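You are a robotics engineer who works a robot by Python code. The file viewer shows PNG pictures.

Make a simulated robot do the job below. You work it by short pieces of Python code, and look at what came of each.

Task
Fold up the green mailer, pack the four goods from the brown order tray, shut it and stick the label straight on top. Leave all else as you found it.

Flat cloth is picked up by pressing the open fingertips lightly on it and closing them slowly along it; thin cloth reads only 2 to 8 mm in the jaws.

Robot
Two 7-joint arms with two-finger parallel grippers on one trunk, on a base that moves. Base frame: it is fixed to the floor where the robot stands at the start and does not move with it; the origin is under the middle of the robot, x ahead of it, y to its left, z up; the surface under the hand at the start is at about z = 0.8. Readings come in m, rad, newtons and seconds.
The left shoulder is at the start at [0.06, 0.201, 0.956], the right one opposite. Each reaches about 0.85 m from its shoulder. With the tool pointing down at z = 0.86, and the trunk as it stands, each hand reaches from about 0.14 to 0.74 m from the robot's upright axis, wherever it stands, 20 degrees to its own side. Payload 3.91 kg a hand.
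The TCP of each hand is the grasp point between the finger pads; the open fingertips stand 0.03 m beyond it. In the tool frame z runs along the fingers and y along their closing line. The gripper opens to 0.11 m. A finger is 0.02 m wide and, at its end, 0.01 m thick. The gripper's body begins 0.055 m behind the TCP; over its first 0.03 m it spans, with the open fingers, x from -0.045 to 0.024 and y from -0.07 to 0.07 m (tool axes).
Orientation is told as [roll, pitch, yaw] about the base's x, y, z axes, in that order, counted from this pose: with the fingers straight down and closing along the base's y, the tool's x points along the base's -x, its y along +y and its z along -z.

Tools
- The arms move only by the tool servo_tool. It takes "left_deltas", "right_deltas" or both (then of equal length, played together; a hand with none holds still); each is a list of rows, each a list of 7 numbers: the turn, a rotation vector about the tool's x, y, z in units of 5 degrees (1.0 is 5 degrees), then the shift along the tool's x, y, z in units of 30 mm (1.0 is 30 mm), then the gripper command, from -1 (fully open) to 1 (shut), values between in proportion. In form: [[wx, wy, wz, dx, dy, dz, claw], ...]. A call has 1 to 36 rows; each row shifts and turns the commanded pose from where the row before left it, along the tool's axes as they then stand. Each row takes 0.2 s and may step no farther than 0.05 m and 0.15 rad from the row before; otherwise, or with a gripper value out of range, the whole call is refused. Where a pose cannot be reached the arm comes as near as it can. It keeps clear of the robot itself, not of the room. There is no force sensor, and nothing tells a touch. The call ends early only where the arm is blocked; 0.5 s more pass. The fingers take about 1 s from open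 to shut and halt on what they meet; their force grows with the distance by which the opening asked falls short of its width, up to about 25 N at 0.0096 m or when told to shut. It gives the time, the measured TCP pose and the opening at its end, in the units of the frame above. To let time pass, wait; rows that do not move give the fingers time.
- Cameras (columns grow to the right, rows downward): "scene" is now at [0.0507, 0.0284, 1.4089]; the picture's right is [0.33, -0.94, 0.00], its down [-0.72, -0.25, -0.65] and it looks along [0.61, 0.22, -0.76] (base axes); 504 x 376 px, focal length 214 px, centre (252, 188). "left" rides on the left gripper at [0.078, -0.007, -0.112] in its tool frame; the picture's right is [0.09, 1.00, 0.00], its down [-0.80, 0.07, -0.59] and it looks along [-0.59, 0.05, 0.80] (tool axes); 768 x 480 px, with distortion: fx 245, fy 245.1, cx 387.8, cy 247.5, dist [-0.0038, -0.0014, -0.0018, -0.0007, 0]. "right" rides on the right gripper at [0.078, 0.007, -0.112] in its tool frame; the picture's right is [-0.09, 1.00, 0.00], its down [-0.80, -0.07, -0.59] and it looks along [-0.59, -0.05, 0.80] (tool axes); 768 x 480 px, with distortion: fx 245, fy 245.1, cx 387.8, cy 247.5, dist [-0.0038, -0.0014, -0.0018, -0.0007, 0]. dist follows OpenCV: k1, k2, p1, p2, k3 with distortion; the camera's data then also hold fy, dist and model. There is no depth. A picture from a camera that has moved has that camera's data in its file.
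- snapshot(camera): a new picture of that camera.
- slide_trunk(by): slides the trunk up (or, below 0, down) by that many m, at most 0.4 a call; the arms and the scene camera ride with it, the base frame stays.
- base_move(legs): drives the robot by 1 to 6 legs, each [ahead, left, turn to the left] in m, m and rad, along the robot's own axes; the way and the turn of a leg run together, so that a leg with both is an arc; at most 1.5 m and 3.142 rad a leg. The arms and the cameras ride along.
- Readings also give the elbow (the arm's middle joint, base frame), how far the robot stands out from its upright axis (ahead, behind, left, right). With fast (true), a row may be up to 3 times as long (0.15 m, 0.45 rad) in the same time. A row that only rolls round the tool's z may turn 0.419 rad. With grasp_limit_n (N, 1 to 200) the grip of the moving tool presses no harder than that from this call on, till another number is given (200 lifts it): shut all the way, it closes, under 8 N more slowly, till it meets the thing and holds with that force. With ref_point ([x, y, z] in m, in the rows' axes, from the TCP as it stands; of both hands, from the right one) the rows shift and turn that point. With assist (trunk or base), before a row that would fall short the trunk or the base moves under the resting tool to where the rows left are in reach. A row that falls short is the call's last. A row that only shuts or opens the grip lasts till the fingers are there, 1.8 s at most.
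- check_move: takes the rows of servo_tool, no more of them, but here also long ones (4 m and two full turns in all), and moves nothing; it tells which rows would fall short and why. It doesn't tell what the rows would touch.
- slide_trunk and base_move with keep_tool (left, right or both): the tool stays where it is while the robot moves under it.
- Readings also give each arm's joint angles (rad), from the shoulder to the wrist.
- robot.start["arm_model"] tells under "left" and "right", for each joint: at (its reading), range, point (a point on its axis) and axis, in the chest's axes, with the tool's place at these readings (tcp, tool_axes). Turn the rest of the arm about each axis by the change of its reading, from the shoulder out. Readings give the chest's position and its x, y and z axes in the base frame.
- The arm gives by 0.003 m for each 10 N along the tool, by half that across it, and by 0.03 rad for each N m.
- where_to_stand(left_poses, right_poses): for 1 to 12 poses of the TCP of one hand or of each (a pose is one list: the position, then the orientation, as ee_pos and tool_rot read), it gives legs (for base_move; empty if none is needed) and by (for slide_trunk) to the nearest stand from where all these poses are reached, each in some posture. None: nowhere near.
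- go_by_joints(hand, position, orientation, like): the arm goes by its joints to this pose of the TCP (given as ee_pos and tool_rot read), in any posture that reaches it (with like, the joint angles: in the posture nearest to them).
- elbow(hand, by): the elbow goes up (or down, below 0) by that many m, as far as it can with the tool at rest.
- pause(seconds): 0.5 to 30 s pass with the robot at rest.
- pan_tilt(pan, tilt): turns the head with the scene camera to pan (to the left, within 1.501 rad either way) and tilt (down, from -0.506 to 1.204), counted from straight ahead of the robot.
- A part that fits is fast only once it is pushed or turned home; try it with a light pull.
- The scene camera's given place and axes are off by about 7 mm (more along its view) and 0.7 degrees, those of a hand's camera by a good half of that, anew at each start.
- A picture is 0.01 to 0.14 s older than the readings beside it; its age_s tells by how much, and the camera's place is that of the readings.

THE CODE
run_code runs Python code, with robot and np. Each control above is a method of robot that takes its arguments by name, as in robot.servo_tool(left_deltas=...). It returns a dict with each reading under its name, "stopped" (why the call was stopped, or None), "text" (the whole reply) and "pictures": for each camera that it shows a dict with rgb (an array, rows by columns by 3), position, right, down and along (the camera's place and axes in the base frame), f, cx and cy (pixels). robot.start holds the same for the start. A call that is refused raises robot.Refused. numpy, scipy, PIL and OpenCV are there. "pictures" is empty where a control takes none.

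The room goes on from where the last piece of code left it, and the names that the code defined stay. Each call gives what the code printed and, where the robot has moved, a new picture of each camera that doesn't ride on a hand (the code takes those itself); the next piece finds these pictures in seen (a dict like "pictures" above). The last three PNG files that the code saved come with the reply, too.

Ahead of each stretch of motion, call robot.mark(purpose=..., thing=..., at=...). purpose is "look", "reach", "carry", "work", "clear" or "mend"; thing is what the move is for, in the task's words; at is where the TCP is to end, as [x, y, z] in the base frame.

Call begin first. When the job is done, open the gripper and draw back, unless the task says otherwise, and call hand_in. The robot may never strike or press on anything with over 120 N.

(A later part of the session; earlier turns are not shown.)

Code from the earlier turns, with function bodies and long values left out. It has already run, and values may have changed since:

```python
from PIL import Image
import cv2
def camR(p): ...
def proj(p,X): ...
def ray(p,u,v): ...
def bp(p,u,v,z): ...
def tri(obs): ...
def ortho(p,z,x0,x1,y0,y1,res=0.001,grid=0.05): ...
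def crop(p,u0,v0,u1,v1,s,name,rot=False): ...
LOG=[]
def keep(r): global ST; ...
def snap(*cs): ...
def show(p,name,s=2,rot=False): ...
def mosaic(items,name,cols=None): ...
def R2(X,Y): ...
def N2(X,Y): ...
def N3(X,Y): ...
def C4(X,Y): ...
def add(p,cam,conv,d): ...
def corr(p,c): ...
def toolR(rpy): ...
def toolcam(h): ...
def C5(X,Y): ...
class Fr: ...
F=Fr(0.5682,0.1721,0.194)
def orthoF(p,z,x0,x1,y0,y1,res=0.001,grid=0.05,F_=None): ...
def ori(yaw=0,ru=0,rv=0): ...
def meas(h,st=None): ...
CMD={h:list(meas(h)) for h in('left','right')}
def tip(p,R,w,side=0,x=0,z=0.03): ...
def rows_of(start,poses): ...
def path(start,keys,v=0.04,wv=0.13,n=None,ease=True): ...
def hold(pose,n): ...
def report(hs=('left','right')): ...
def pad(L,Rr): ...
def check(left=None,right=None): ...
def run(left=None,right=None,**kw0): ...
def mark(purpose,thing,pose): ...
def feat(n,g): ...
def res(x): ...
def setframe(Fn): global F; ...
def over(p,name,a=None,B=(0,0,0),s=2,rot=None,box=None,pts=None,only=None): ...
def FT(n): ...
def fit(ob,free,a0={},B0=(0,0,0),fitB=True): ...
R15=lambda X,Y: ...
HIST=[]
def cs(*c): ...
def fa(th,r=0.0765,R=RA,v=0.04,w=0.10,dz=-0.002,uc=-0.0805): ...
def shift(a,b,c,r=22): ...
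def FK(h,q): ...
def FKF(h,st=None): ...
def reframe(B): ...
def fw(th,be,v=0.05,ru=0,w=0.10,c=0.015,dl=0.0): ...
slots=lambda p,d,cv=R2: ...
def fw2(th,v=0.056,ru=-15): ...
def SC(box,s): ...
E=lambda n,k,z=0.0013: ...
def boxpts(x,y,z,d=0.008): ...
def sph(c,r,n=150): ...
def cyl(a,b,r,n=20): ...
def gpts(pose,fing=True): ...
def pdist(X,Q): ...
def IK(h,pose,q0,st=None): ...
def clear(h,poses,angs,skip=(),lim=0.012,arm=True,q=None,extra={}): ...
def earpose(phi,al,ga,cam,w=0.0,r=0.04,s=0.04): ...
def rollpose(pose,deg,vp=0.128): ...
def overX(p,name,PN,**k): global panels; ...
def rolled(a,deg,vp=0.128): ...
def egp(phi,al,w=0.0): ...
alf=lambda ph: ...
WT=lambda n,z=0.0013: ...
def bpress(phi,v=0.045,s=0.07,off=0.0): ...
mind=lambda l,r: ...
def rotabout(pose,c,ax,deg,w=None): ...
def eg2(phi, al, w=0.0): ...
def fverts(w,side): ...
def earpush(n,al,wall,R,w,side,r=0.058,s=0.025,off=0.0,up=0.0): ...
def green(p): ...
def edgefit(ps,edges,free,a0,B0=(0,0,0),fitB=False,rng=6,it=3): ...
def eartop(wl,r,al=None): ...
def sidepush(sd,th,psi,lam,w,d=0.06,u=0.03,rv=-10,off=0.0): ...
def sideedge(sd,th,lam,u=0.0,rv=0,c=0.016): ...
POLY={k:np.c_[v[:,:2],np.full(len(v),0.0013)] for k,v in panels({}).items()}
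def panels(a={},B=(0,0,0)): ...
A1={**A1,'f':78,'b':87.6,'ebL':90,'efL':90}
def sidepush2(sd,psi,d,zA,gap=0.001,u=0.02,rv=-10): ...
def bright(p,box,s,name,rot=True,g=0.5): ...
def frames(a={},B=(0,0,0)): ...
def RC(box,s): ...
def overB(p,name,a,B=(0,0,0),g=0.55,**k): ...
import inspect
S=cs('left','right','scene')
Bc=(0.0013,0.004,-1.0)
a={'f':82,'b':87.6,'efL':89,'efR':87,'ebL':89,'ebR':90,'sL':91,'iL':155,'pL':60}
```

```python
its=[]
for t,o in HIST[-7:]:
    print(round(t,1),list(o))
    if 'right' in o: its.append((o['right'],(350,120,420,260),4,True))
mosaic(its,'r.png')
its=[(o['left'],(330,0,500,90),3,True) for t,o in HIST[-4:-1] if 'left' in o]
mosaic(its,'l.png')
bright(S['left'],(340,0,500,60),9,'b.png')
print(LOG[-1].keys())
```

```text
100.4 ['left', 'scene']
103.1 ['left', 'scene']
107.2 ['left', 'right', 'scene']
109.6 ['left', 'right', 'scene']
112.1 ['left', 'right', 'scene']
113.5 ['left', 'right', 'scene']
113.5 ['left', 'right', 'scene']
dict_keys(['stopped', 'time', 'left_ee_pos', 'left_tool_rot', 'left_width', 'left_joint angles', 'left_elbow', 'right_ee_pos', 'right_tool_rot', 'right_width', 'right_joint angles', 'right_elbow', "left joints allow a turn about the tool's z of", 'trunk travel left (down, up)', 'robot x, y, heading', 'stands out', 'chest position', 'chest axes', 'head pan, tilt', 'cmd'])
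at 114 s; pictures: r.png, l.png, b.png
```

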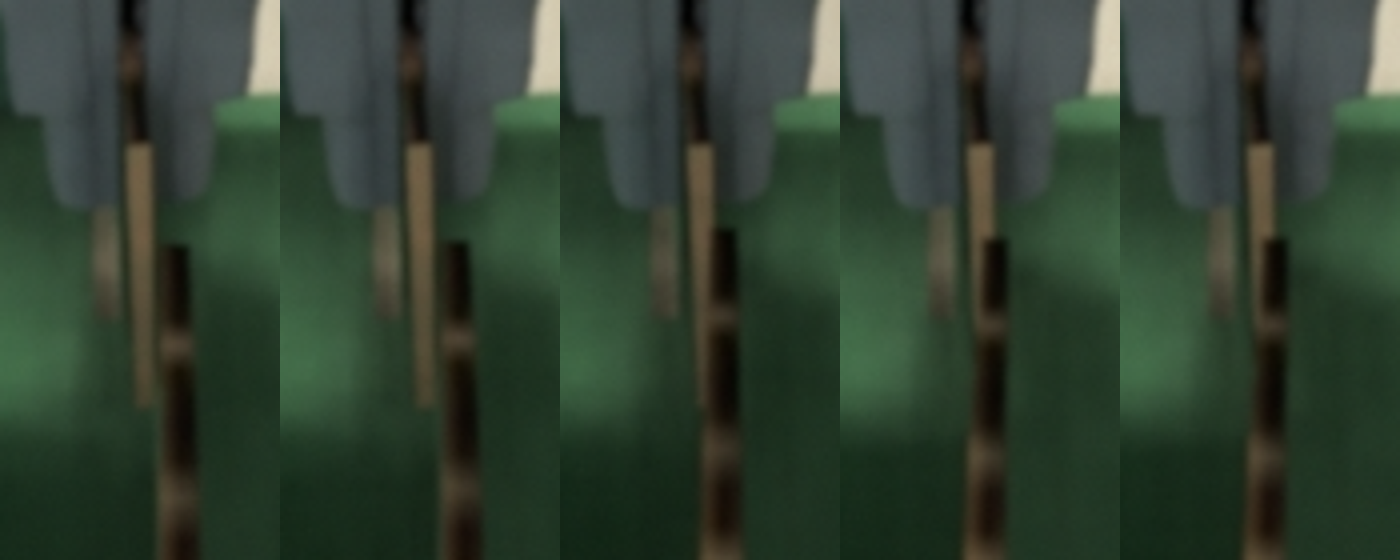

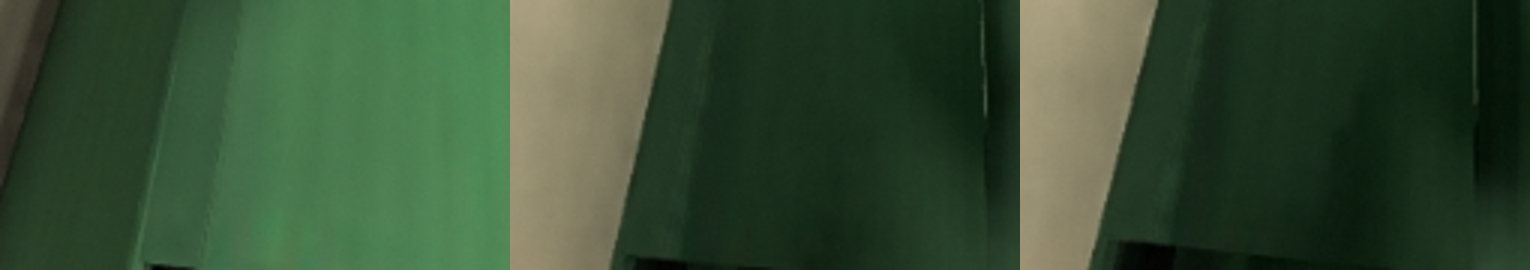

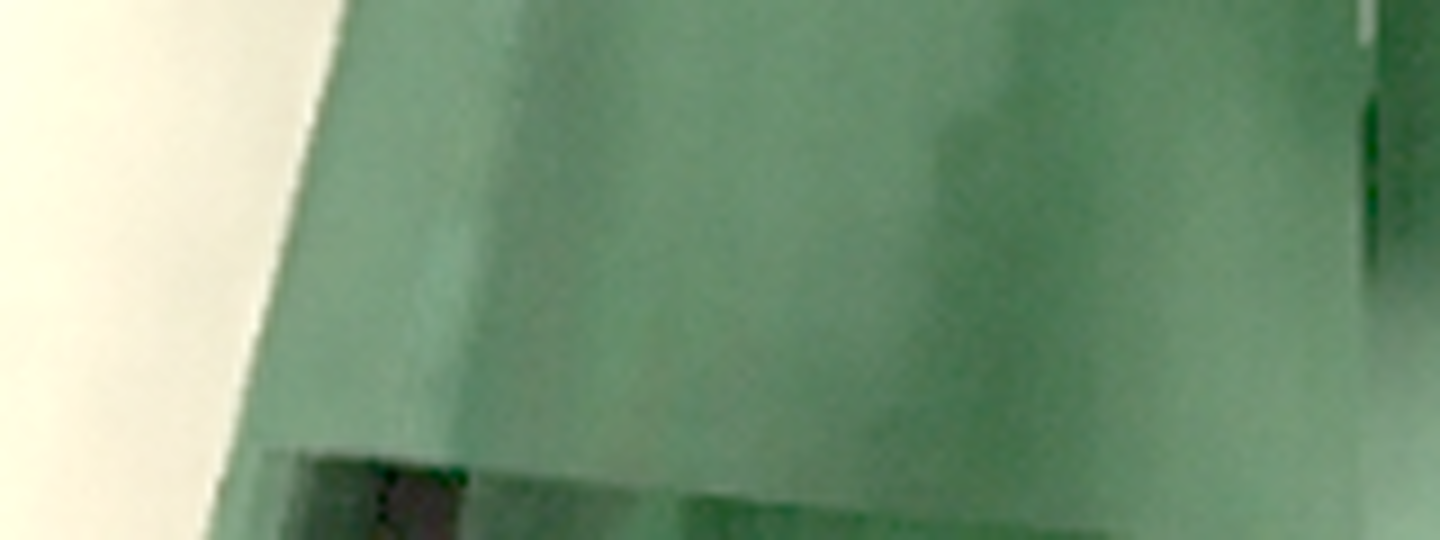

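```python
reframe(Bc)
A1.update({'f':82,'b':87.6,'efL':89,'efR':88,'ebL':89,'ebR':90,'sL':91,'iL':155,'pL':60})
Rb=ori(0,0,-22)
P1=tip([0.0045,-0.1255,0.028],Rb,0.02)
P2=tip([0.0045,-0.1245,0.028],Rb,0.0)
P3=tip([0.0045,-0.1245,0.0145],Rb,0.0)
print(CMD, meas('right'))
clear('right',[CMD['right'],P1,P2,P3],[A1,{**A1,'b':80},{**A1,'b':80},{**A1,'f':90,'b':90}],skip=('efR','ebR'),lim=0.015)
def side(items,name,s=4000,c=(0.0,0.06)):
    im=np.full((700,1000,3),255,np.uint8)
    for Q,col in items:
        q=np.c_[500+(Q[:,0]-c[0])*s,350-(Q[:,1]-c[1])*s].astype(np.int32);cv2.polylines(im,[q],True,col,1,cv2.LINE_AA)
    Image.fromarray(im).save(name)
def fo(P):
    X=np.array([[.01,0,.03],[-.01,0,.03],[-.01,0,-.055],[-.045,0,-.055],[-.045,0,-.085],[.024,0,-.085],[.024,0,-.055],[.01,0,-.055]])@P[1].T+P[0];return X[:,[0,2]]
it=[]
for a,P,col in(({**A1,'b':81},P2,(255,0,0)),({**A1,'f':90,'b':90},P3,(0,0,255))):
    pn=panels(a);it+=[(pn['efR'][:,[0,2]],col),(pn['ebR'][:,[0,2]],col),(fo(P),col)]
side(it,'d.png')
```

```text
frame [0.5065 0.1677 0.7997] 0.1299 in F0 [-0.0605  0.0076  0.    ]
{'left': [array([0.00917653, 0.11567777, 0.07354423]), array([[-0.98465776, -0.01745241,  0.17362173],
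       [-0.01718727,  0.9998477 ,  0.00303058],
       [-0.17364818,  0.        , -0.98480775]]), 0.025], 'right': [array([ 0.02783745, -0.13016399,  0.06383304]), array([[-0.97502141, -0.05108221,  0.21615704],
       [-0.04987136,  0.99869445,  0.01105621],
       [-0.21643961,  0.        , -0.97629601]]), 0.0]} (array([ 0.0283066 , -0.12973461,  0.0666    ]), array([[-0.97207921, -0.05798504,  0.22737577],
       [-0.05557208,  0.99830986,  0.0170052 ],
       [-0.22797752,  0.00389466, -0.97365861]]), 0.0023)
0 [ 0.028 -0.13   0.064] q [-0.77  0.55 -0.58  1.91 -0.17  0.64  0.38] | 
1 [-0.007 -0.126  0.056] q [-1.03  0.53 -0.77  2.14 -0.31  0.37  0.65] | rail/efR 12
2 [-0.007 -0.124  0.056] q [-1.01  0.52 -0.74  2.14 -0.36  0.38  0.69] | rail/efR 12
3 [-0.007 -0.124  0.042] q [-0.97  0.55 -0.71  2.15 -0.39  0.33  0.73] | rail/efR 4, f+/table 11, f-/table 11
at 114 s; pictures: d.png
```

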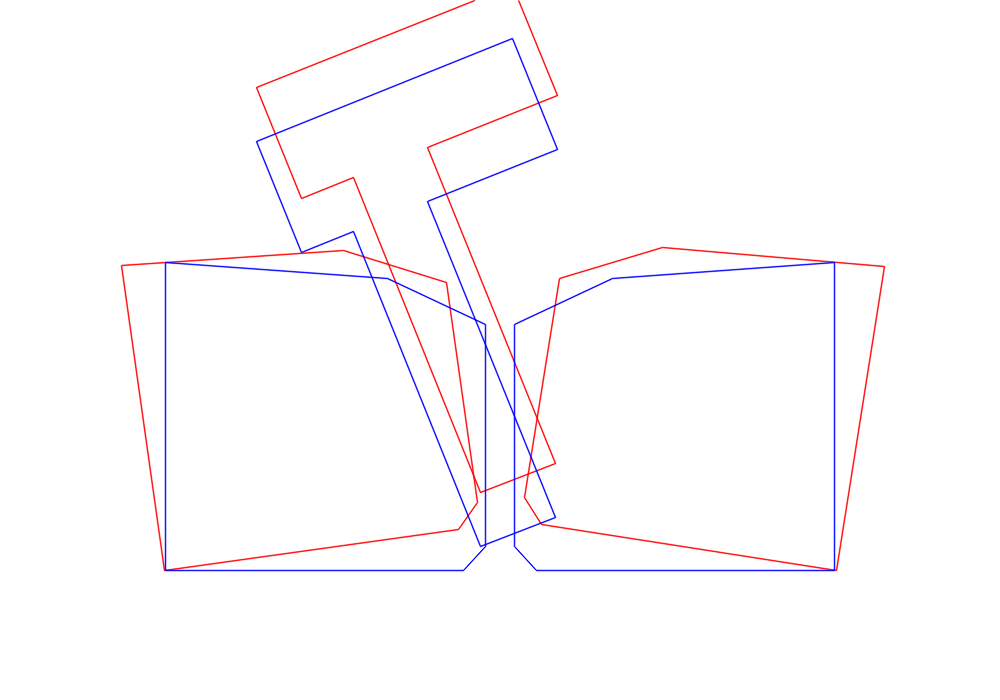

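```python
P1=tip([0.0075,-0.1275,0.028],Rb,0.022)
mark('mend','green mailer: both right ears, to draw the front and back walls upright',P1)
s=CMD['right'];o=[s[0],s[1],0.022]
run(None,[o]+path(o,[P1],v=0.015,wv=0.08))
S=cs('left','right','scene')
a={**A1,'b':82}
over(S['right'],'r.png',a,(0,0,0),2); over(S['left'],'l.png',a,(0,0,0),2)
```

```text
t 115.6
left tcp [0.0092 0.1156 0.0746] err mm [ 0.  -0.1  1.1] rot err [-0.17 -0.14  0.06] w 0.0265/0.0250 q [-0.813, 0.529, -0.661, 1.894, -0.084, 0.716, 0.225]
right tcp [-0.0043 -0.128   0.0579] err mm [-0.6 -0.5  2.1] rot err [ 0.11 -0.23  0.05] w 0.0221/0.0220 q [-1.056, 0.532, -0.813, 2.143, -0.25, 0.365, 0.579]
left cam tcp err [ 0.2 -0.2 -0.9]
right cam tcp err [-0.9  0.6 -1.7]
at 116 s; pictures: scene, r.png, l.png
```

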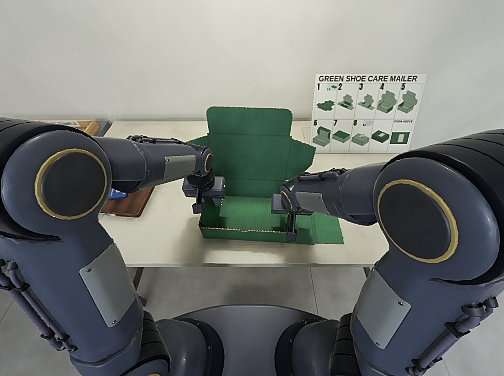

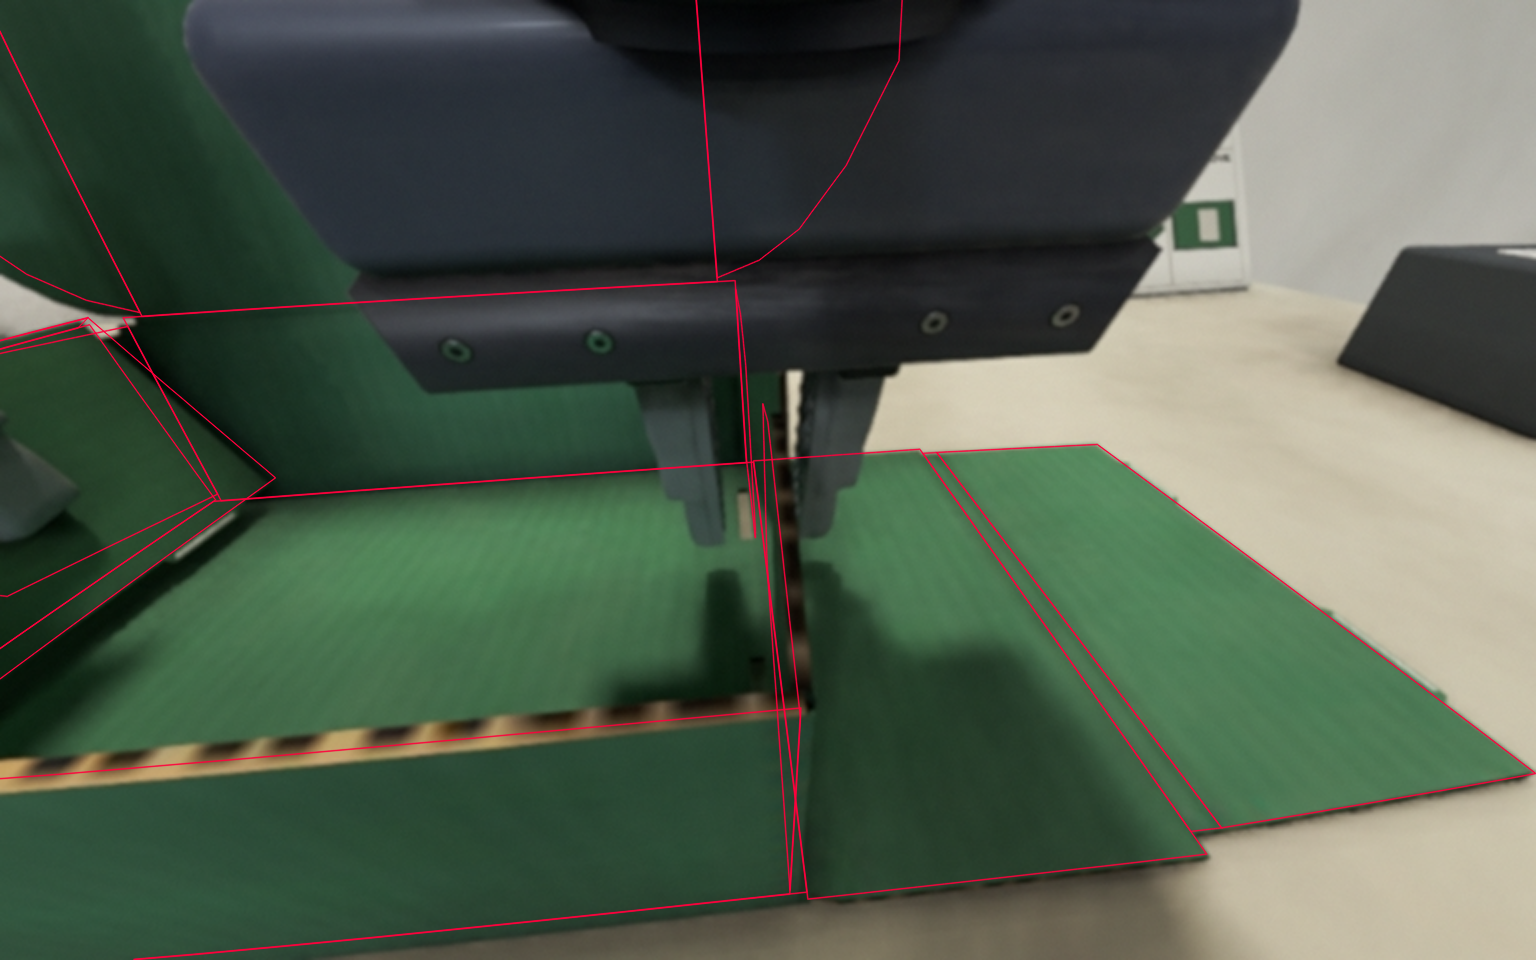

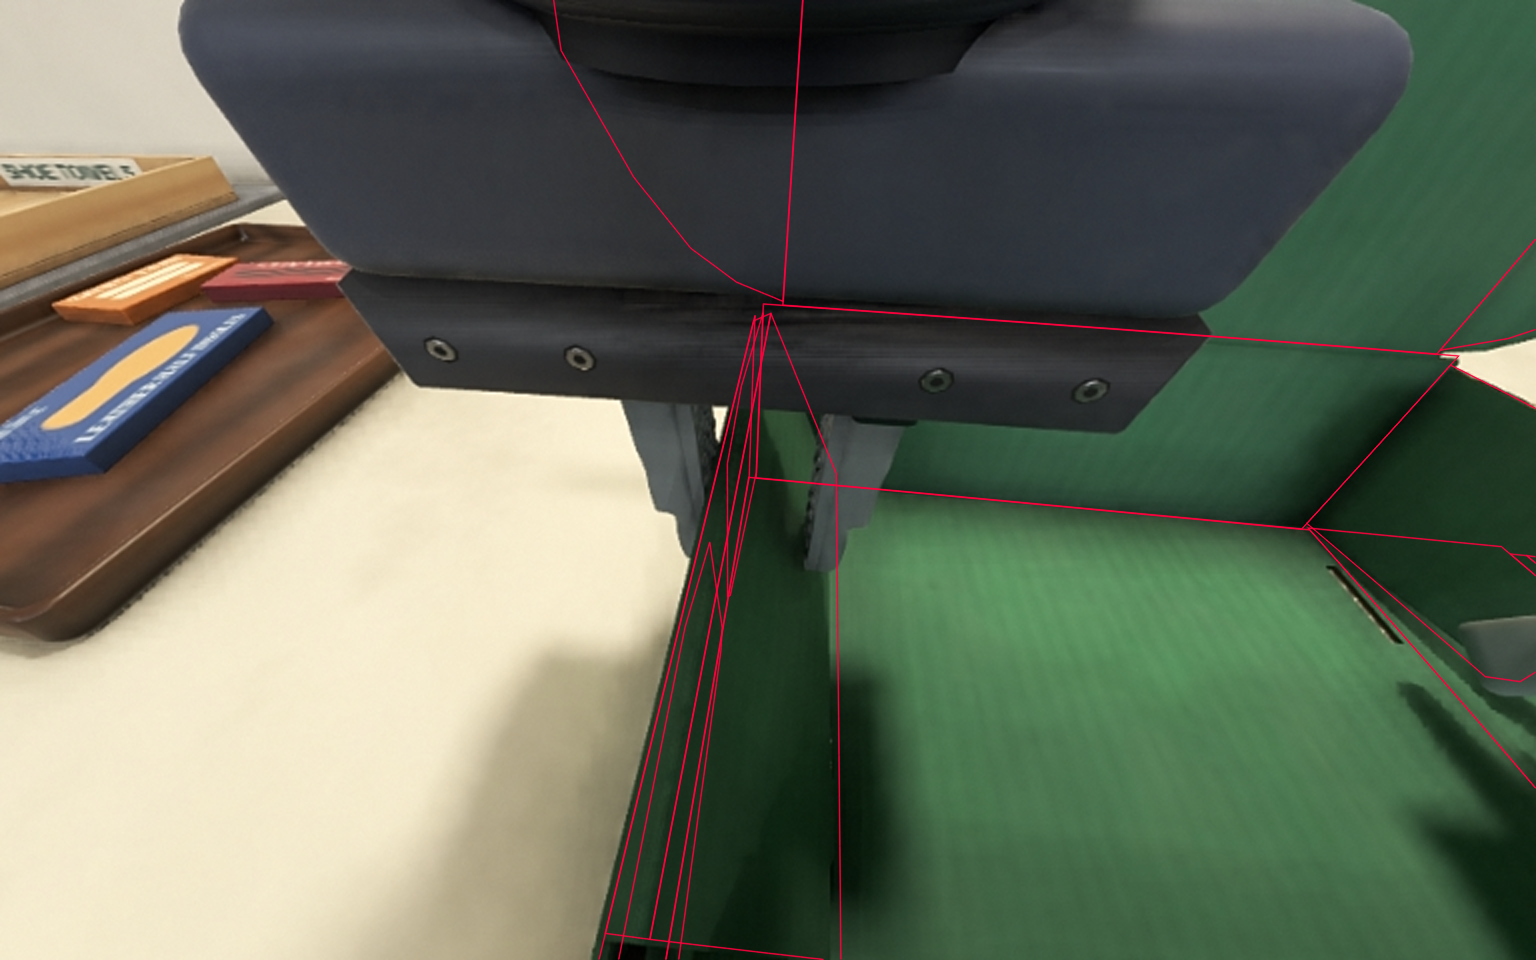

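```python
P2=tip([0.0075,-0.1275,0.028],Rb,0.0)
P3=tip([0.0075,-0.1265,0.0145],Rb,0.0)
mark('work','green mailer: draw the front and back walls upright by their ears',P3)
run(None,[P2]+path(P2,[P3],v=0.004))
S=cs('left','right','scene')
a={**A1,'b':90,'f':90}
over(S['right'],'r.png',a,(0,0,0),2); over(S['left'],'l.png',a,(0,0,0),2)
```

```text
t 117.7
left tcp [0.009  0.1156 0.0743] err mm [-0.2 -0.   0.8] rot err [-0.05 -0.14  0.08] w 0.0253/0.0250 q [-0.813, 0.532, -0.661, 1.894, -0.084, 0.714, 0.225]
right tcp [-0.0027 -0.1241  0.0492] err mm [1.  2.4 6.9] rot err [0.11 0.23 0.16] w 0.0027/0.0000 q [-1.028, 0.557, -0.791, 2.138, -0.237, 0.349, 0.572]
left cam tcp err [ 0.  -0.3 -1.2]
right cam tcp err [1.9 0.7 5.1]
at 118 s; pictures: scene, r.png, l.png
```

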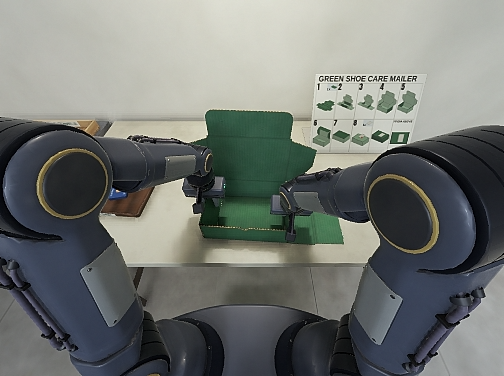

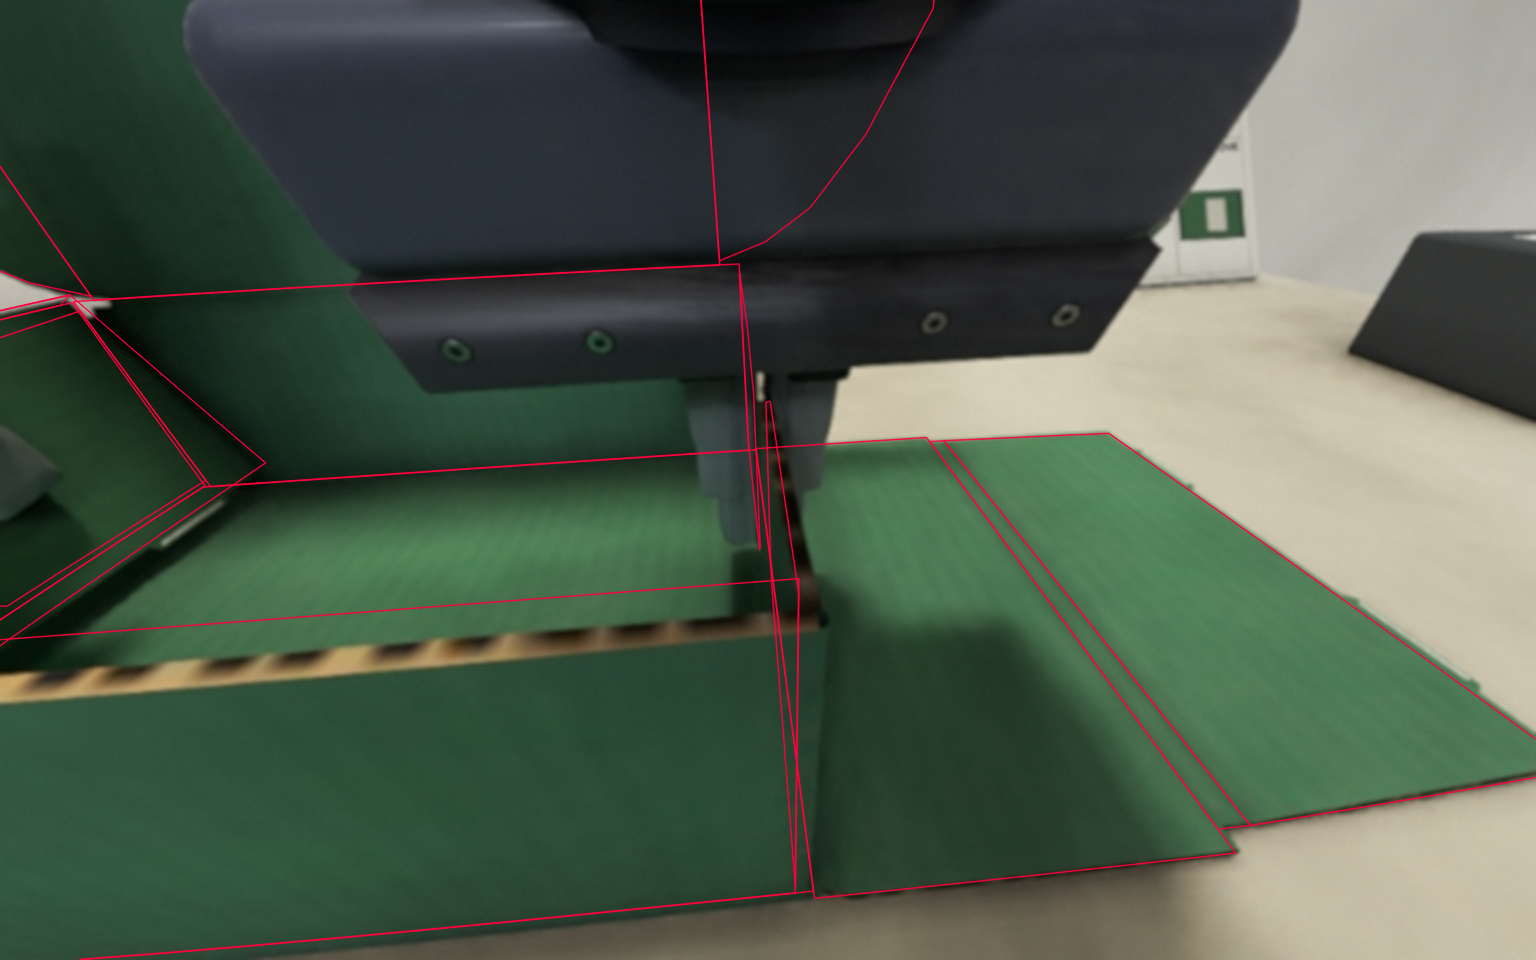

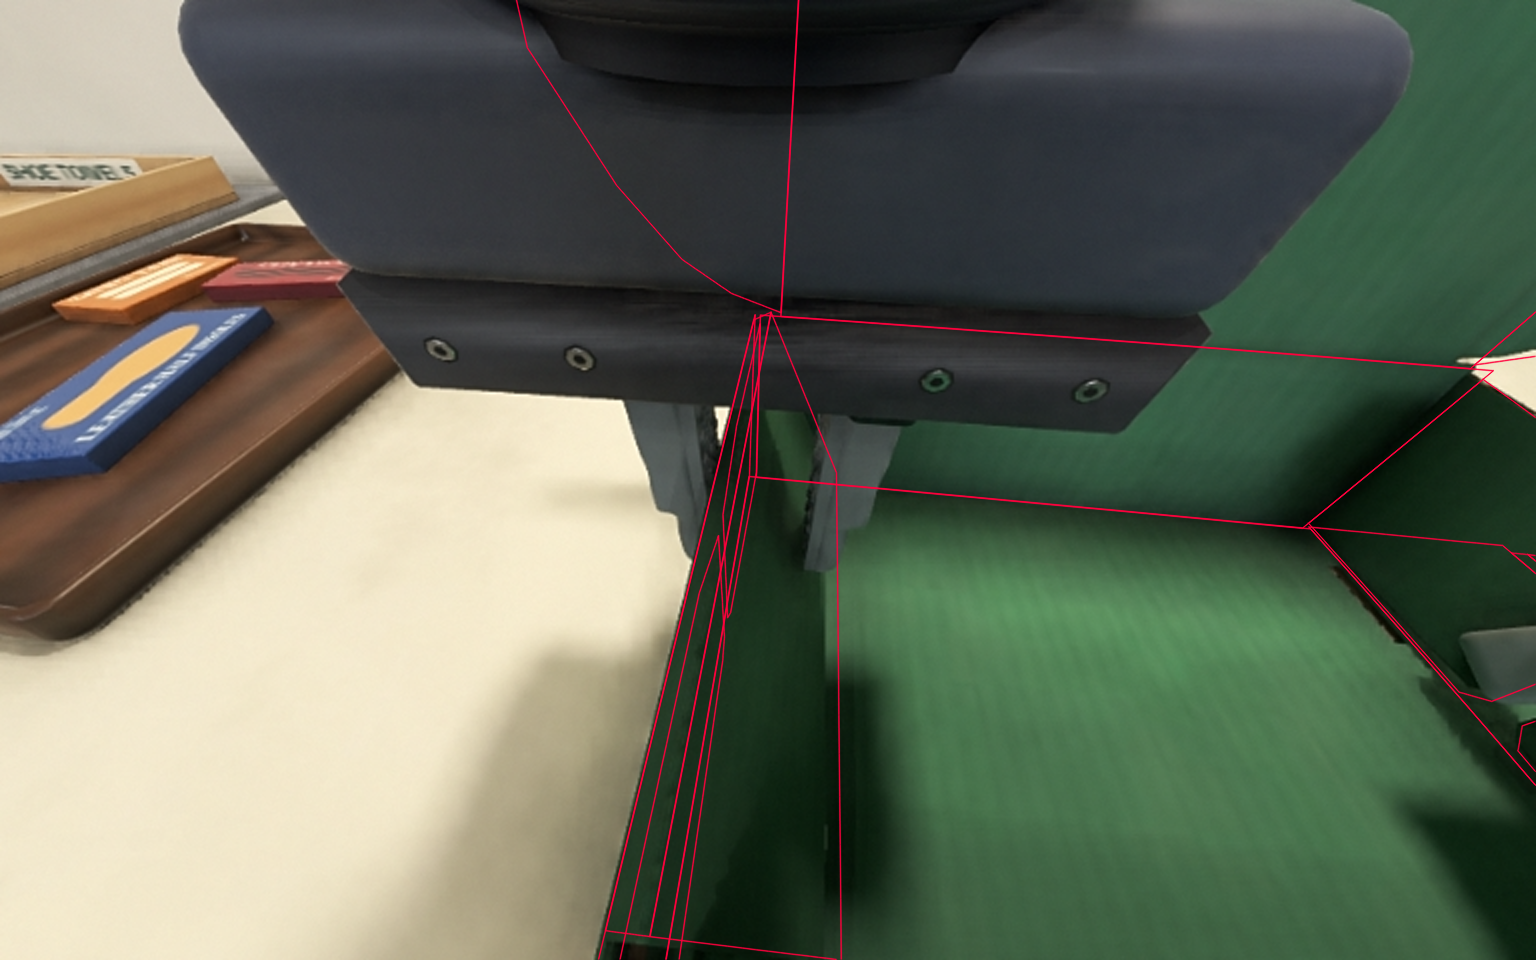

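```python
P4=tip([0.0075,-0.1275,0.0115],Rb,0.0)
RL=ori(0,0,-10);s=CMD['left']
L=[(np.array([s[0][0],v,0.0725]),RL,w) for v,w in((0.1157,0.021),(0.1165,0.017),(0.1185,0.013),(0.1205,0.009),(0.1225,0.004),(0.1235,0.0),(0.124,0.0))]
mark('work','green mailer: press the left inner wall out against the ears',L[-1])
run(L,path(CMD['right'],[P4],v=0.002))
S=cs('left','right','scene')
a={**A1,'b':88,'f':87,'sL':90,'iL':180,'pL':90}
over(S['right'],'r.png',a,(0,0,0),2); show(S['left'],'l.png',2,True)
```

```text
t 119.4
left tcp [0.0078 0.123  0.0738] err mm [-1.4 -1.   1.3] rot err [-0.17 -0.37 -0.02] w 0.0088/0.0000 q [-0.789, 0.518, -0.654, 1.901, -0.087, 0.707, 0.188]
right tcp [-0.0011 -0.1258  0.0484] err mm [2.6 1.7 9.1] rot err [ 0.21 -0.12  0.15] w 0.0027/0.0000 q [-1.03, 0.559, -0.792, 2.143, -0.239, 0.339, 0.574]
left cam tcp err [-0.5  0.5  0.1]
right cam tcp err [1.3 1.7 7. ]
at 120 s; pictures: scene, r.png, l.png
```

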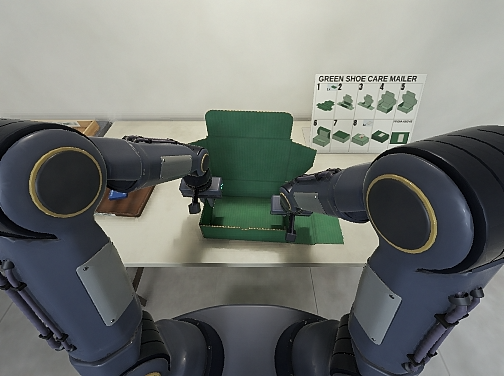

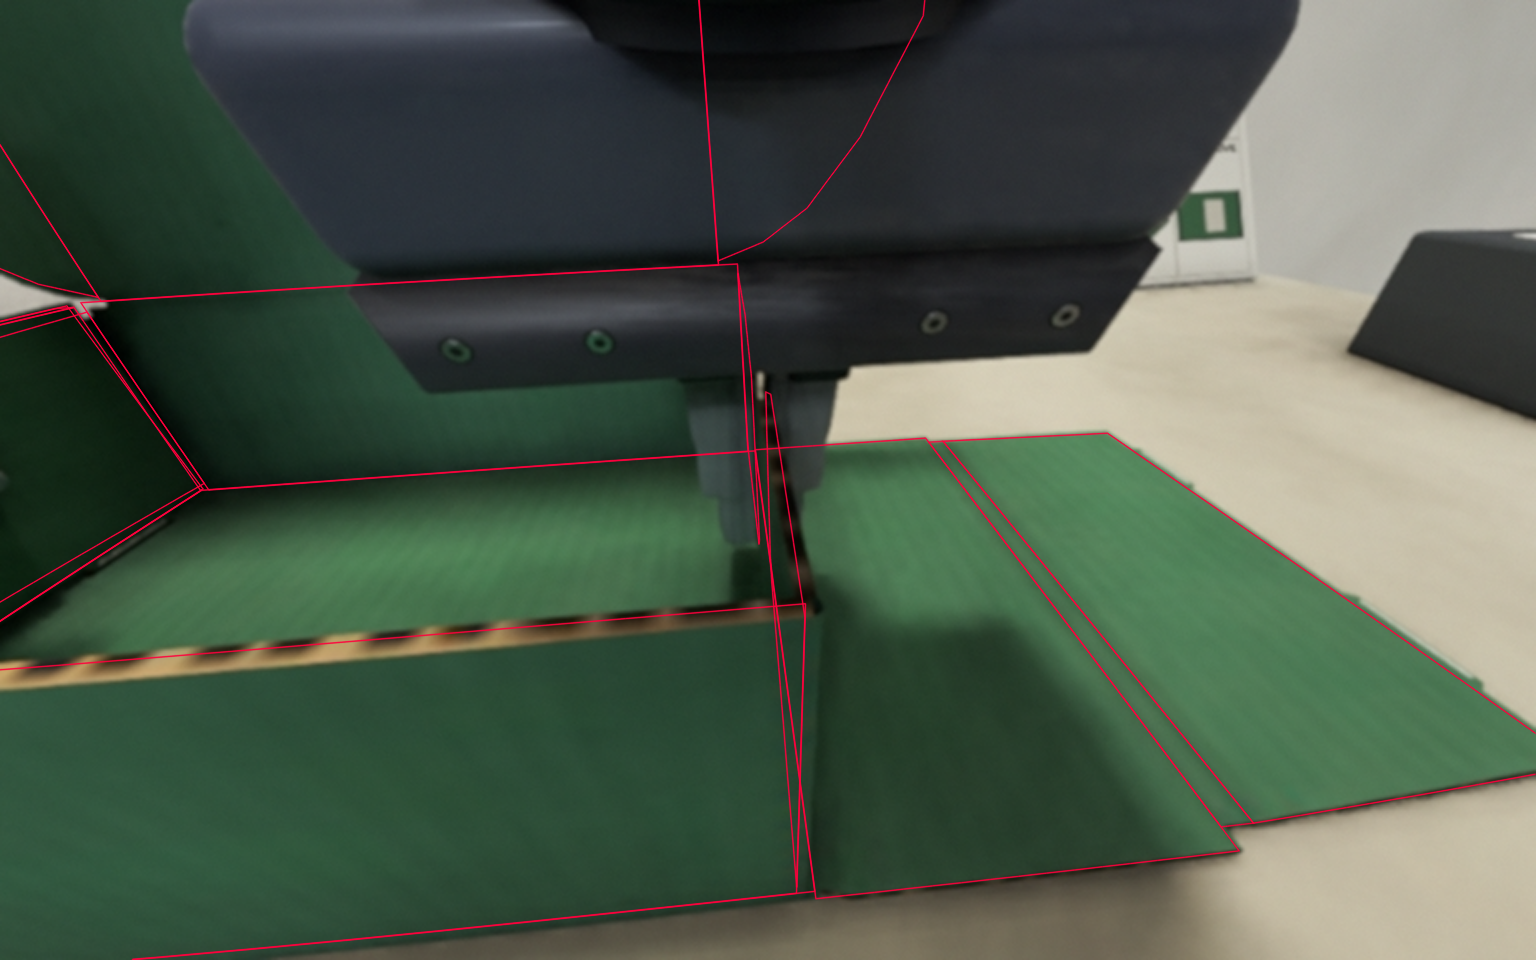

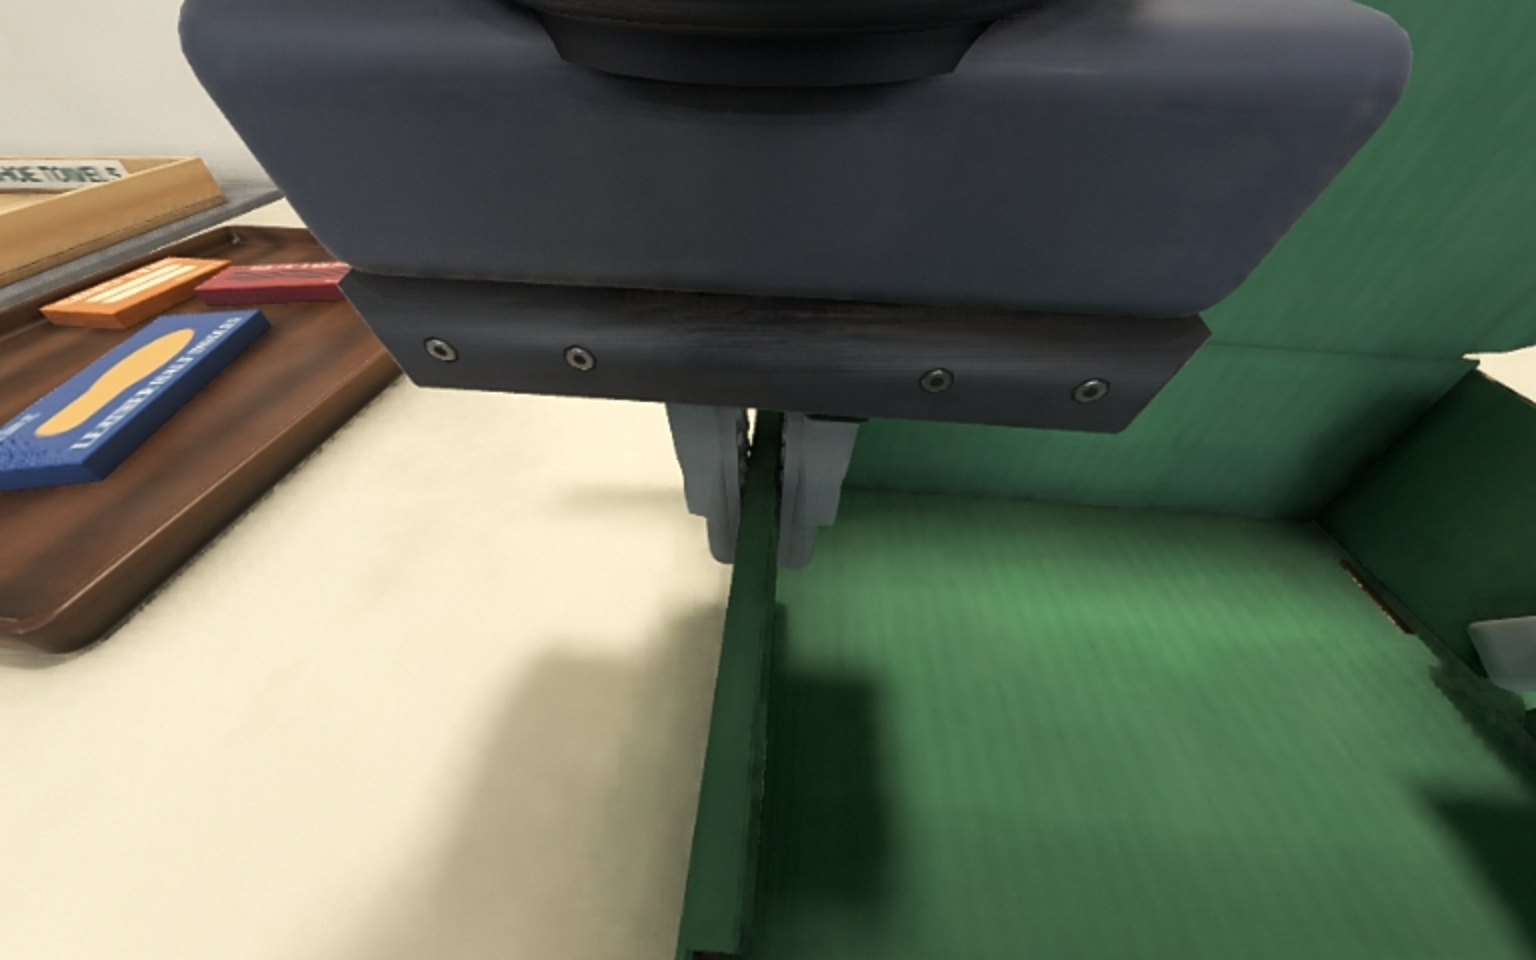

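```python
bright(S['right'],(640,140,768,260),8,'r.png')
bright(S['left'],(340,0,440,220),5,'l.png')
over(S['right'],'b.png',a,(0,0,0),8,box=(640,140,768,340),only=['iL','base'],pts=[[u,0.1195,z] for u in(0.029,0.06) for z in(0.0015,0.0045)])
```

```text
at 120 s; pictures: r.png, l.png, b.png
```

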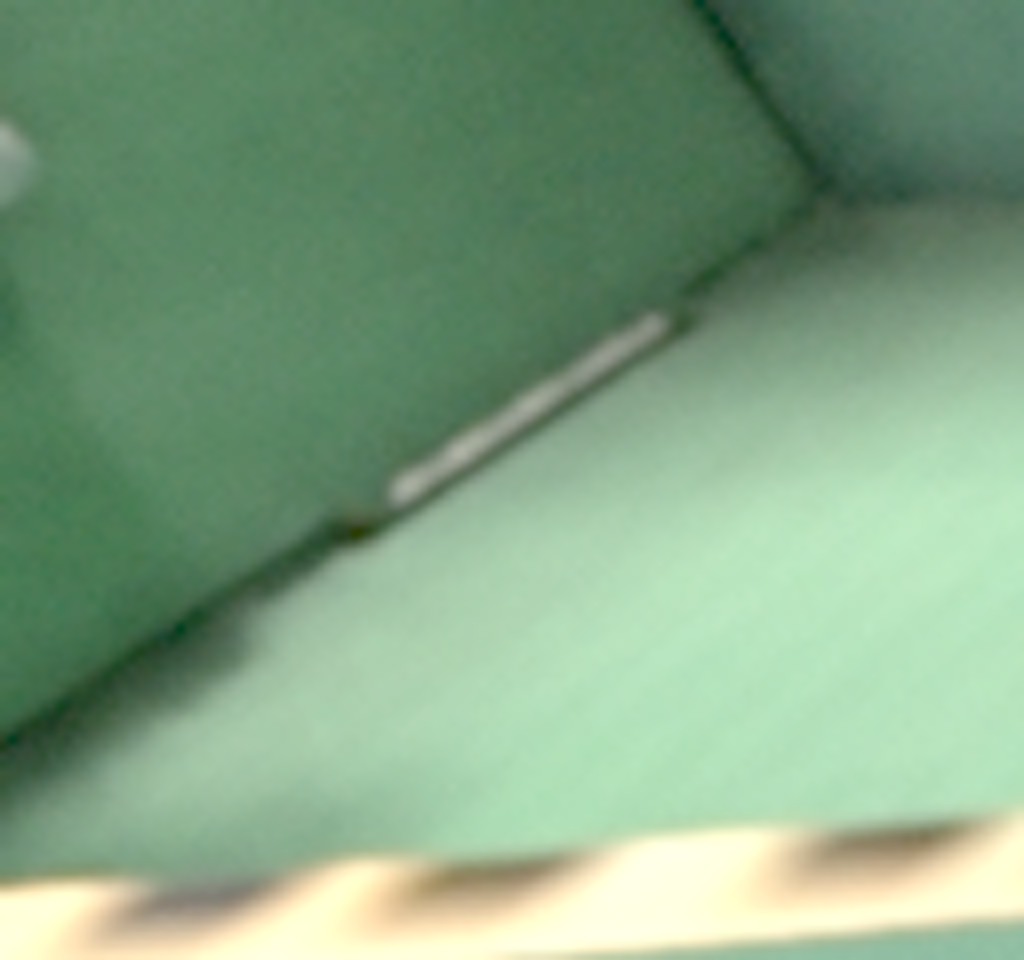

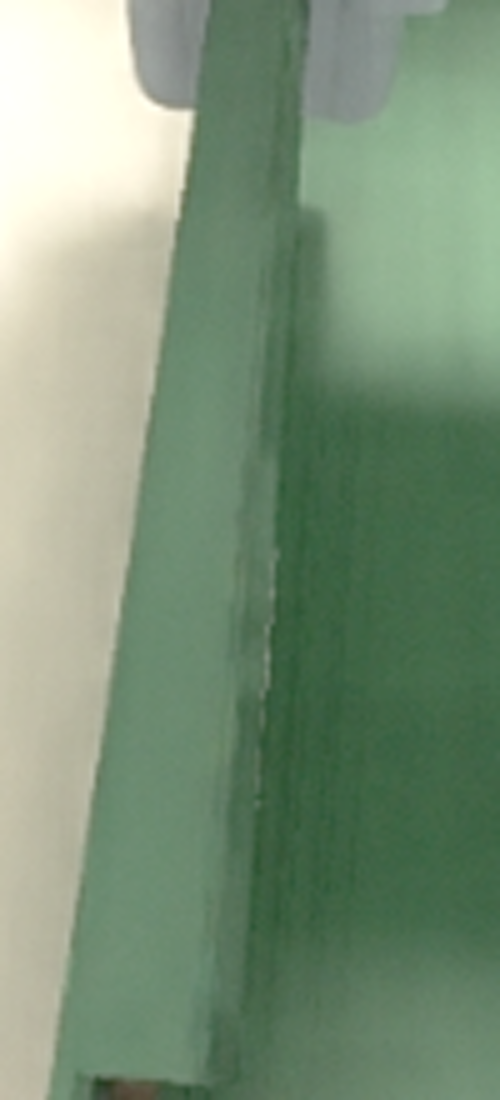

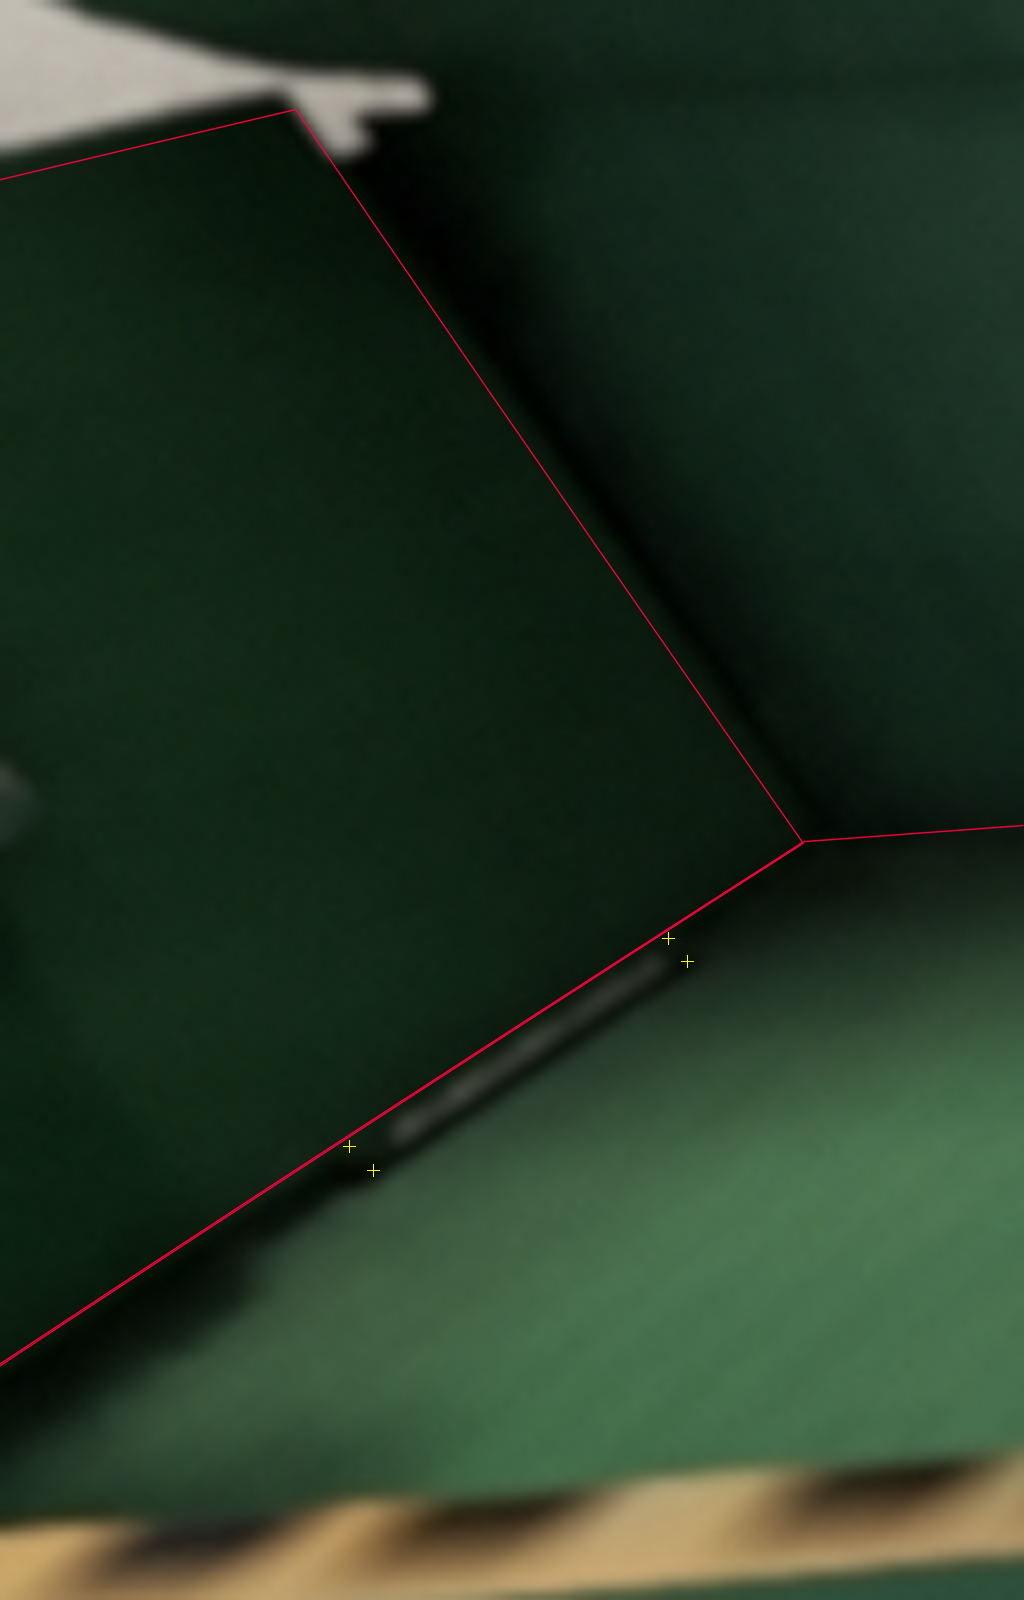

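```python
RL=ori(0,0,-12);s=CMD['left']
o=(s[0],s[1],0.0125);q=(np.array([0.014,0.1235,0.042]),RL,0.0125)
L=[o]+path(o,[q],v=0.012)+[(np.array([0.014,0.1237,0.038]),RL,0.006),(np.array([0.014,0.124,0.034]),RL,0.006),(np.array([0.014,0.124,0.031]),RL,0.0),(np.array([0.014,0.124,0.030]),RL,0.0)]
mark('work','green mailer: press the top of the left wall down so that its tabs drop in',L[-1])
_st=robot.servo_tool
run(L,None)
S=cs('left','right','scene')
bright(S['right'],(640,140,768,260),8,'r.png');show(S['left'],'l.png',2,True)
print(ST.get('text'))
```

```text
t 122.2
left tcp [0.0146 0.1241 0.0413] err mm [ 0.6  0.1 11.3] rot err [ 0.06  0.2  -0.1 ] w 0.0084/0.0000 q [-0.737, 0.59, -0.627, 1.936, -0.07, 0.571, 0.175]
right tcp [-0.001  -0.1261  0.0479] err mm [2.8 1.4 8.6] rot err [ 0.21 -0.23  0.15] w 0.0027/0.0000 q [-1.023, 0.562, -0.789, 2.14, -0.237, 0.335, 0.572]
left cam tcp err [ 0.6 -0.4  7.8]
right cam tcp err [1.4 1.4 6.5]
time: 122.2
left_ee_pos: [0.5049, 0.2926, 0.841]
left_tool_rot: [0.001, -0.206, 0.128]
left_width: 0.0084
left_joint angles: [-0.737, 0.59, -0.627, 1.936, -0.07, 0.571, 0.175]
left_elbow: [0.2441, 0.2872, 1.2619]
right_ee_pos: [0.5219, 0.0425, 0.8476]
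right_tool_rot: [0.004, -0.388, 0.131]
right_width: 0.0027
right_joint angles: [-1.023, 0.562, -0.789, 2.14, -0.237, 0.335, 0.572]
right_elbow: [0.2633, -0.0492, 1.276]
left joints allow a turn about the tool's z of: [3.84, -3.84]
trunk travel left (down, up): [-0.4, 0.19]
robot x, y, heading: [0.0831, 0.0727, 0.193]
stands out: [0.488, 0.287, 0.299, 0.297]
chest position: [0.0822, 0.0726, 0.9554]
chest axes: [[0.9817, 0.1906, 0.0005], [-0.1906, 0.9817, 0.0001], [-0.0005, -0.0002, 1.0]]
head pan, tilt: [0.002, 0.864]
at 122 s; pictures: scene, r.png, l.png
```

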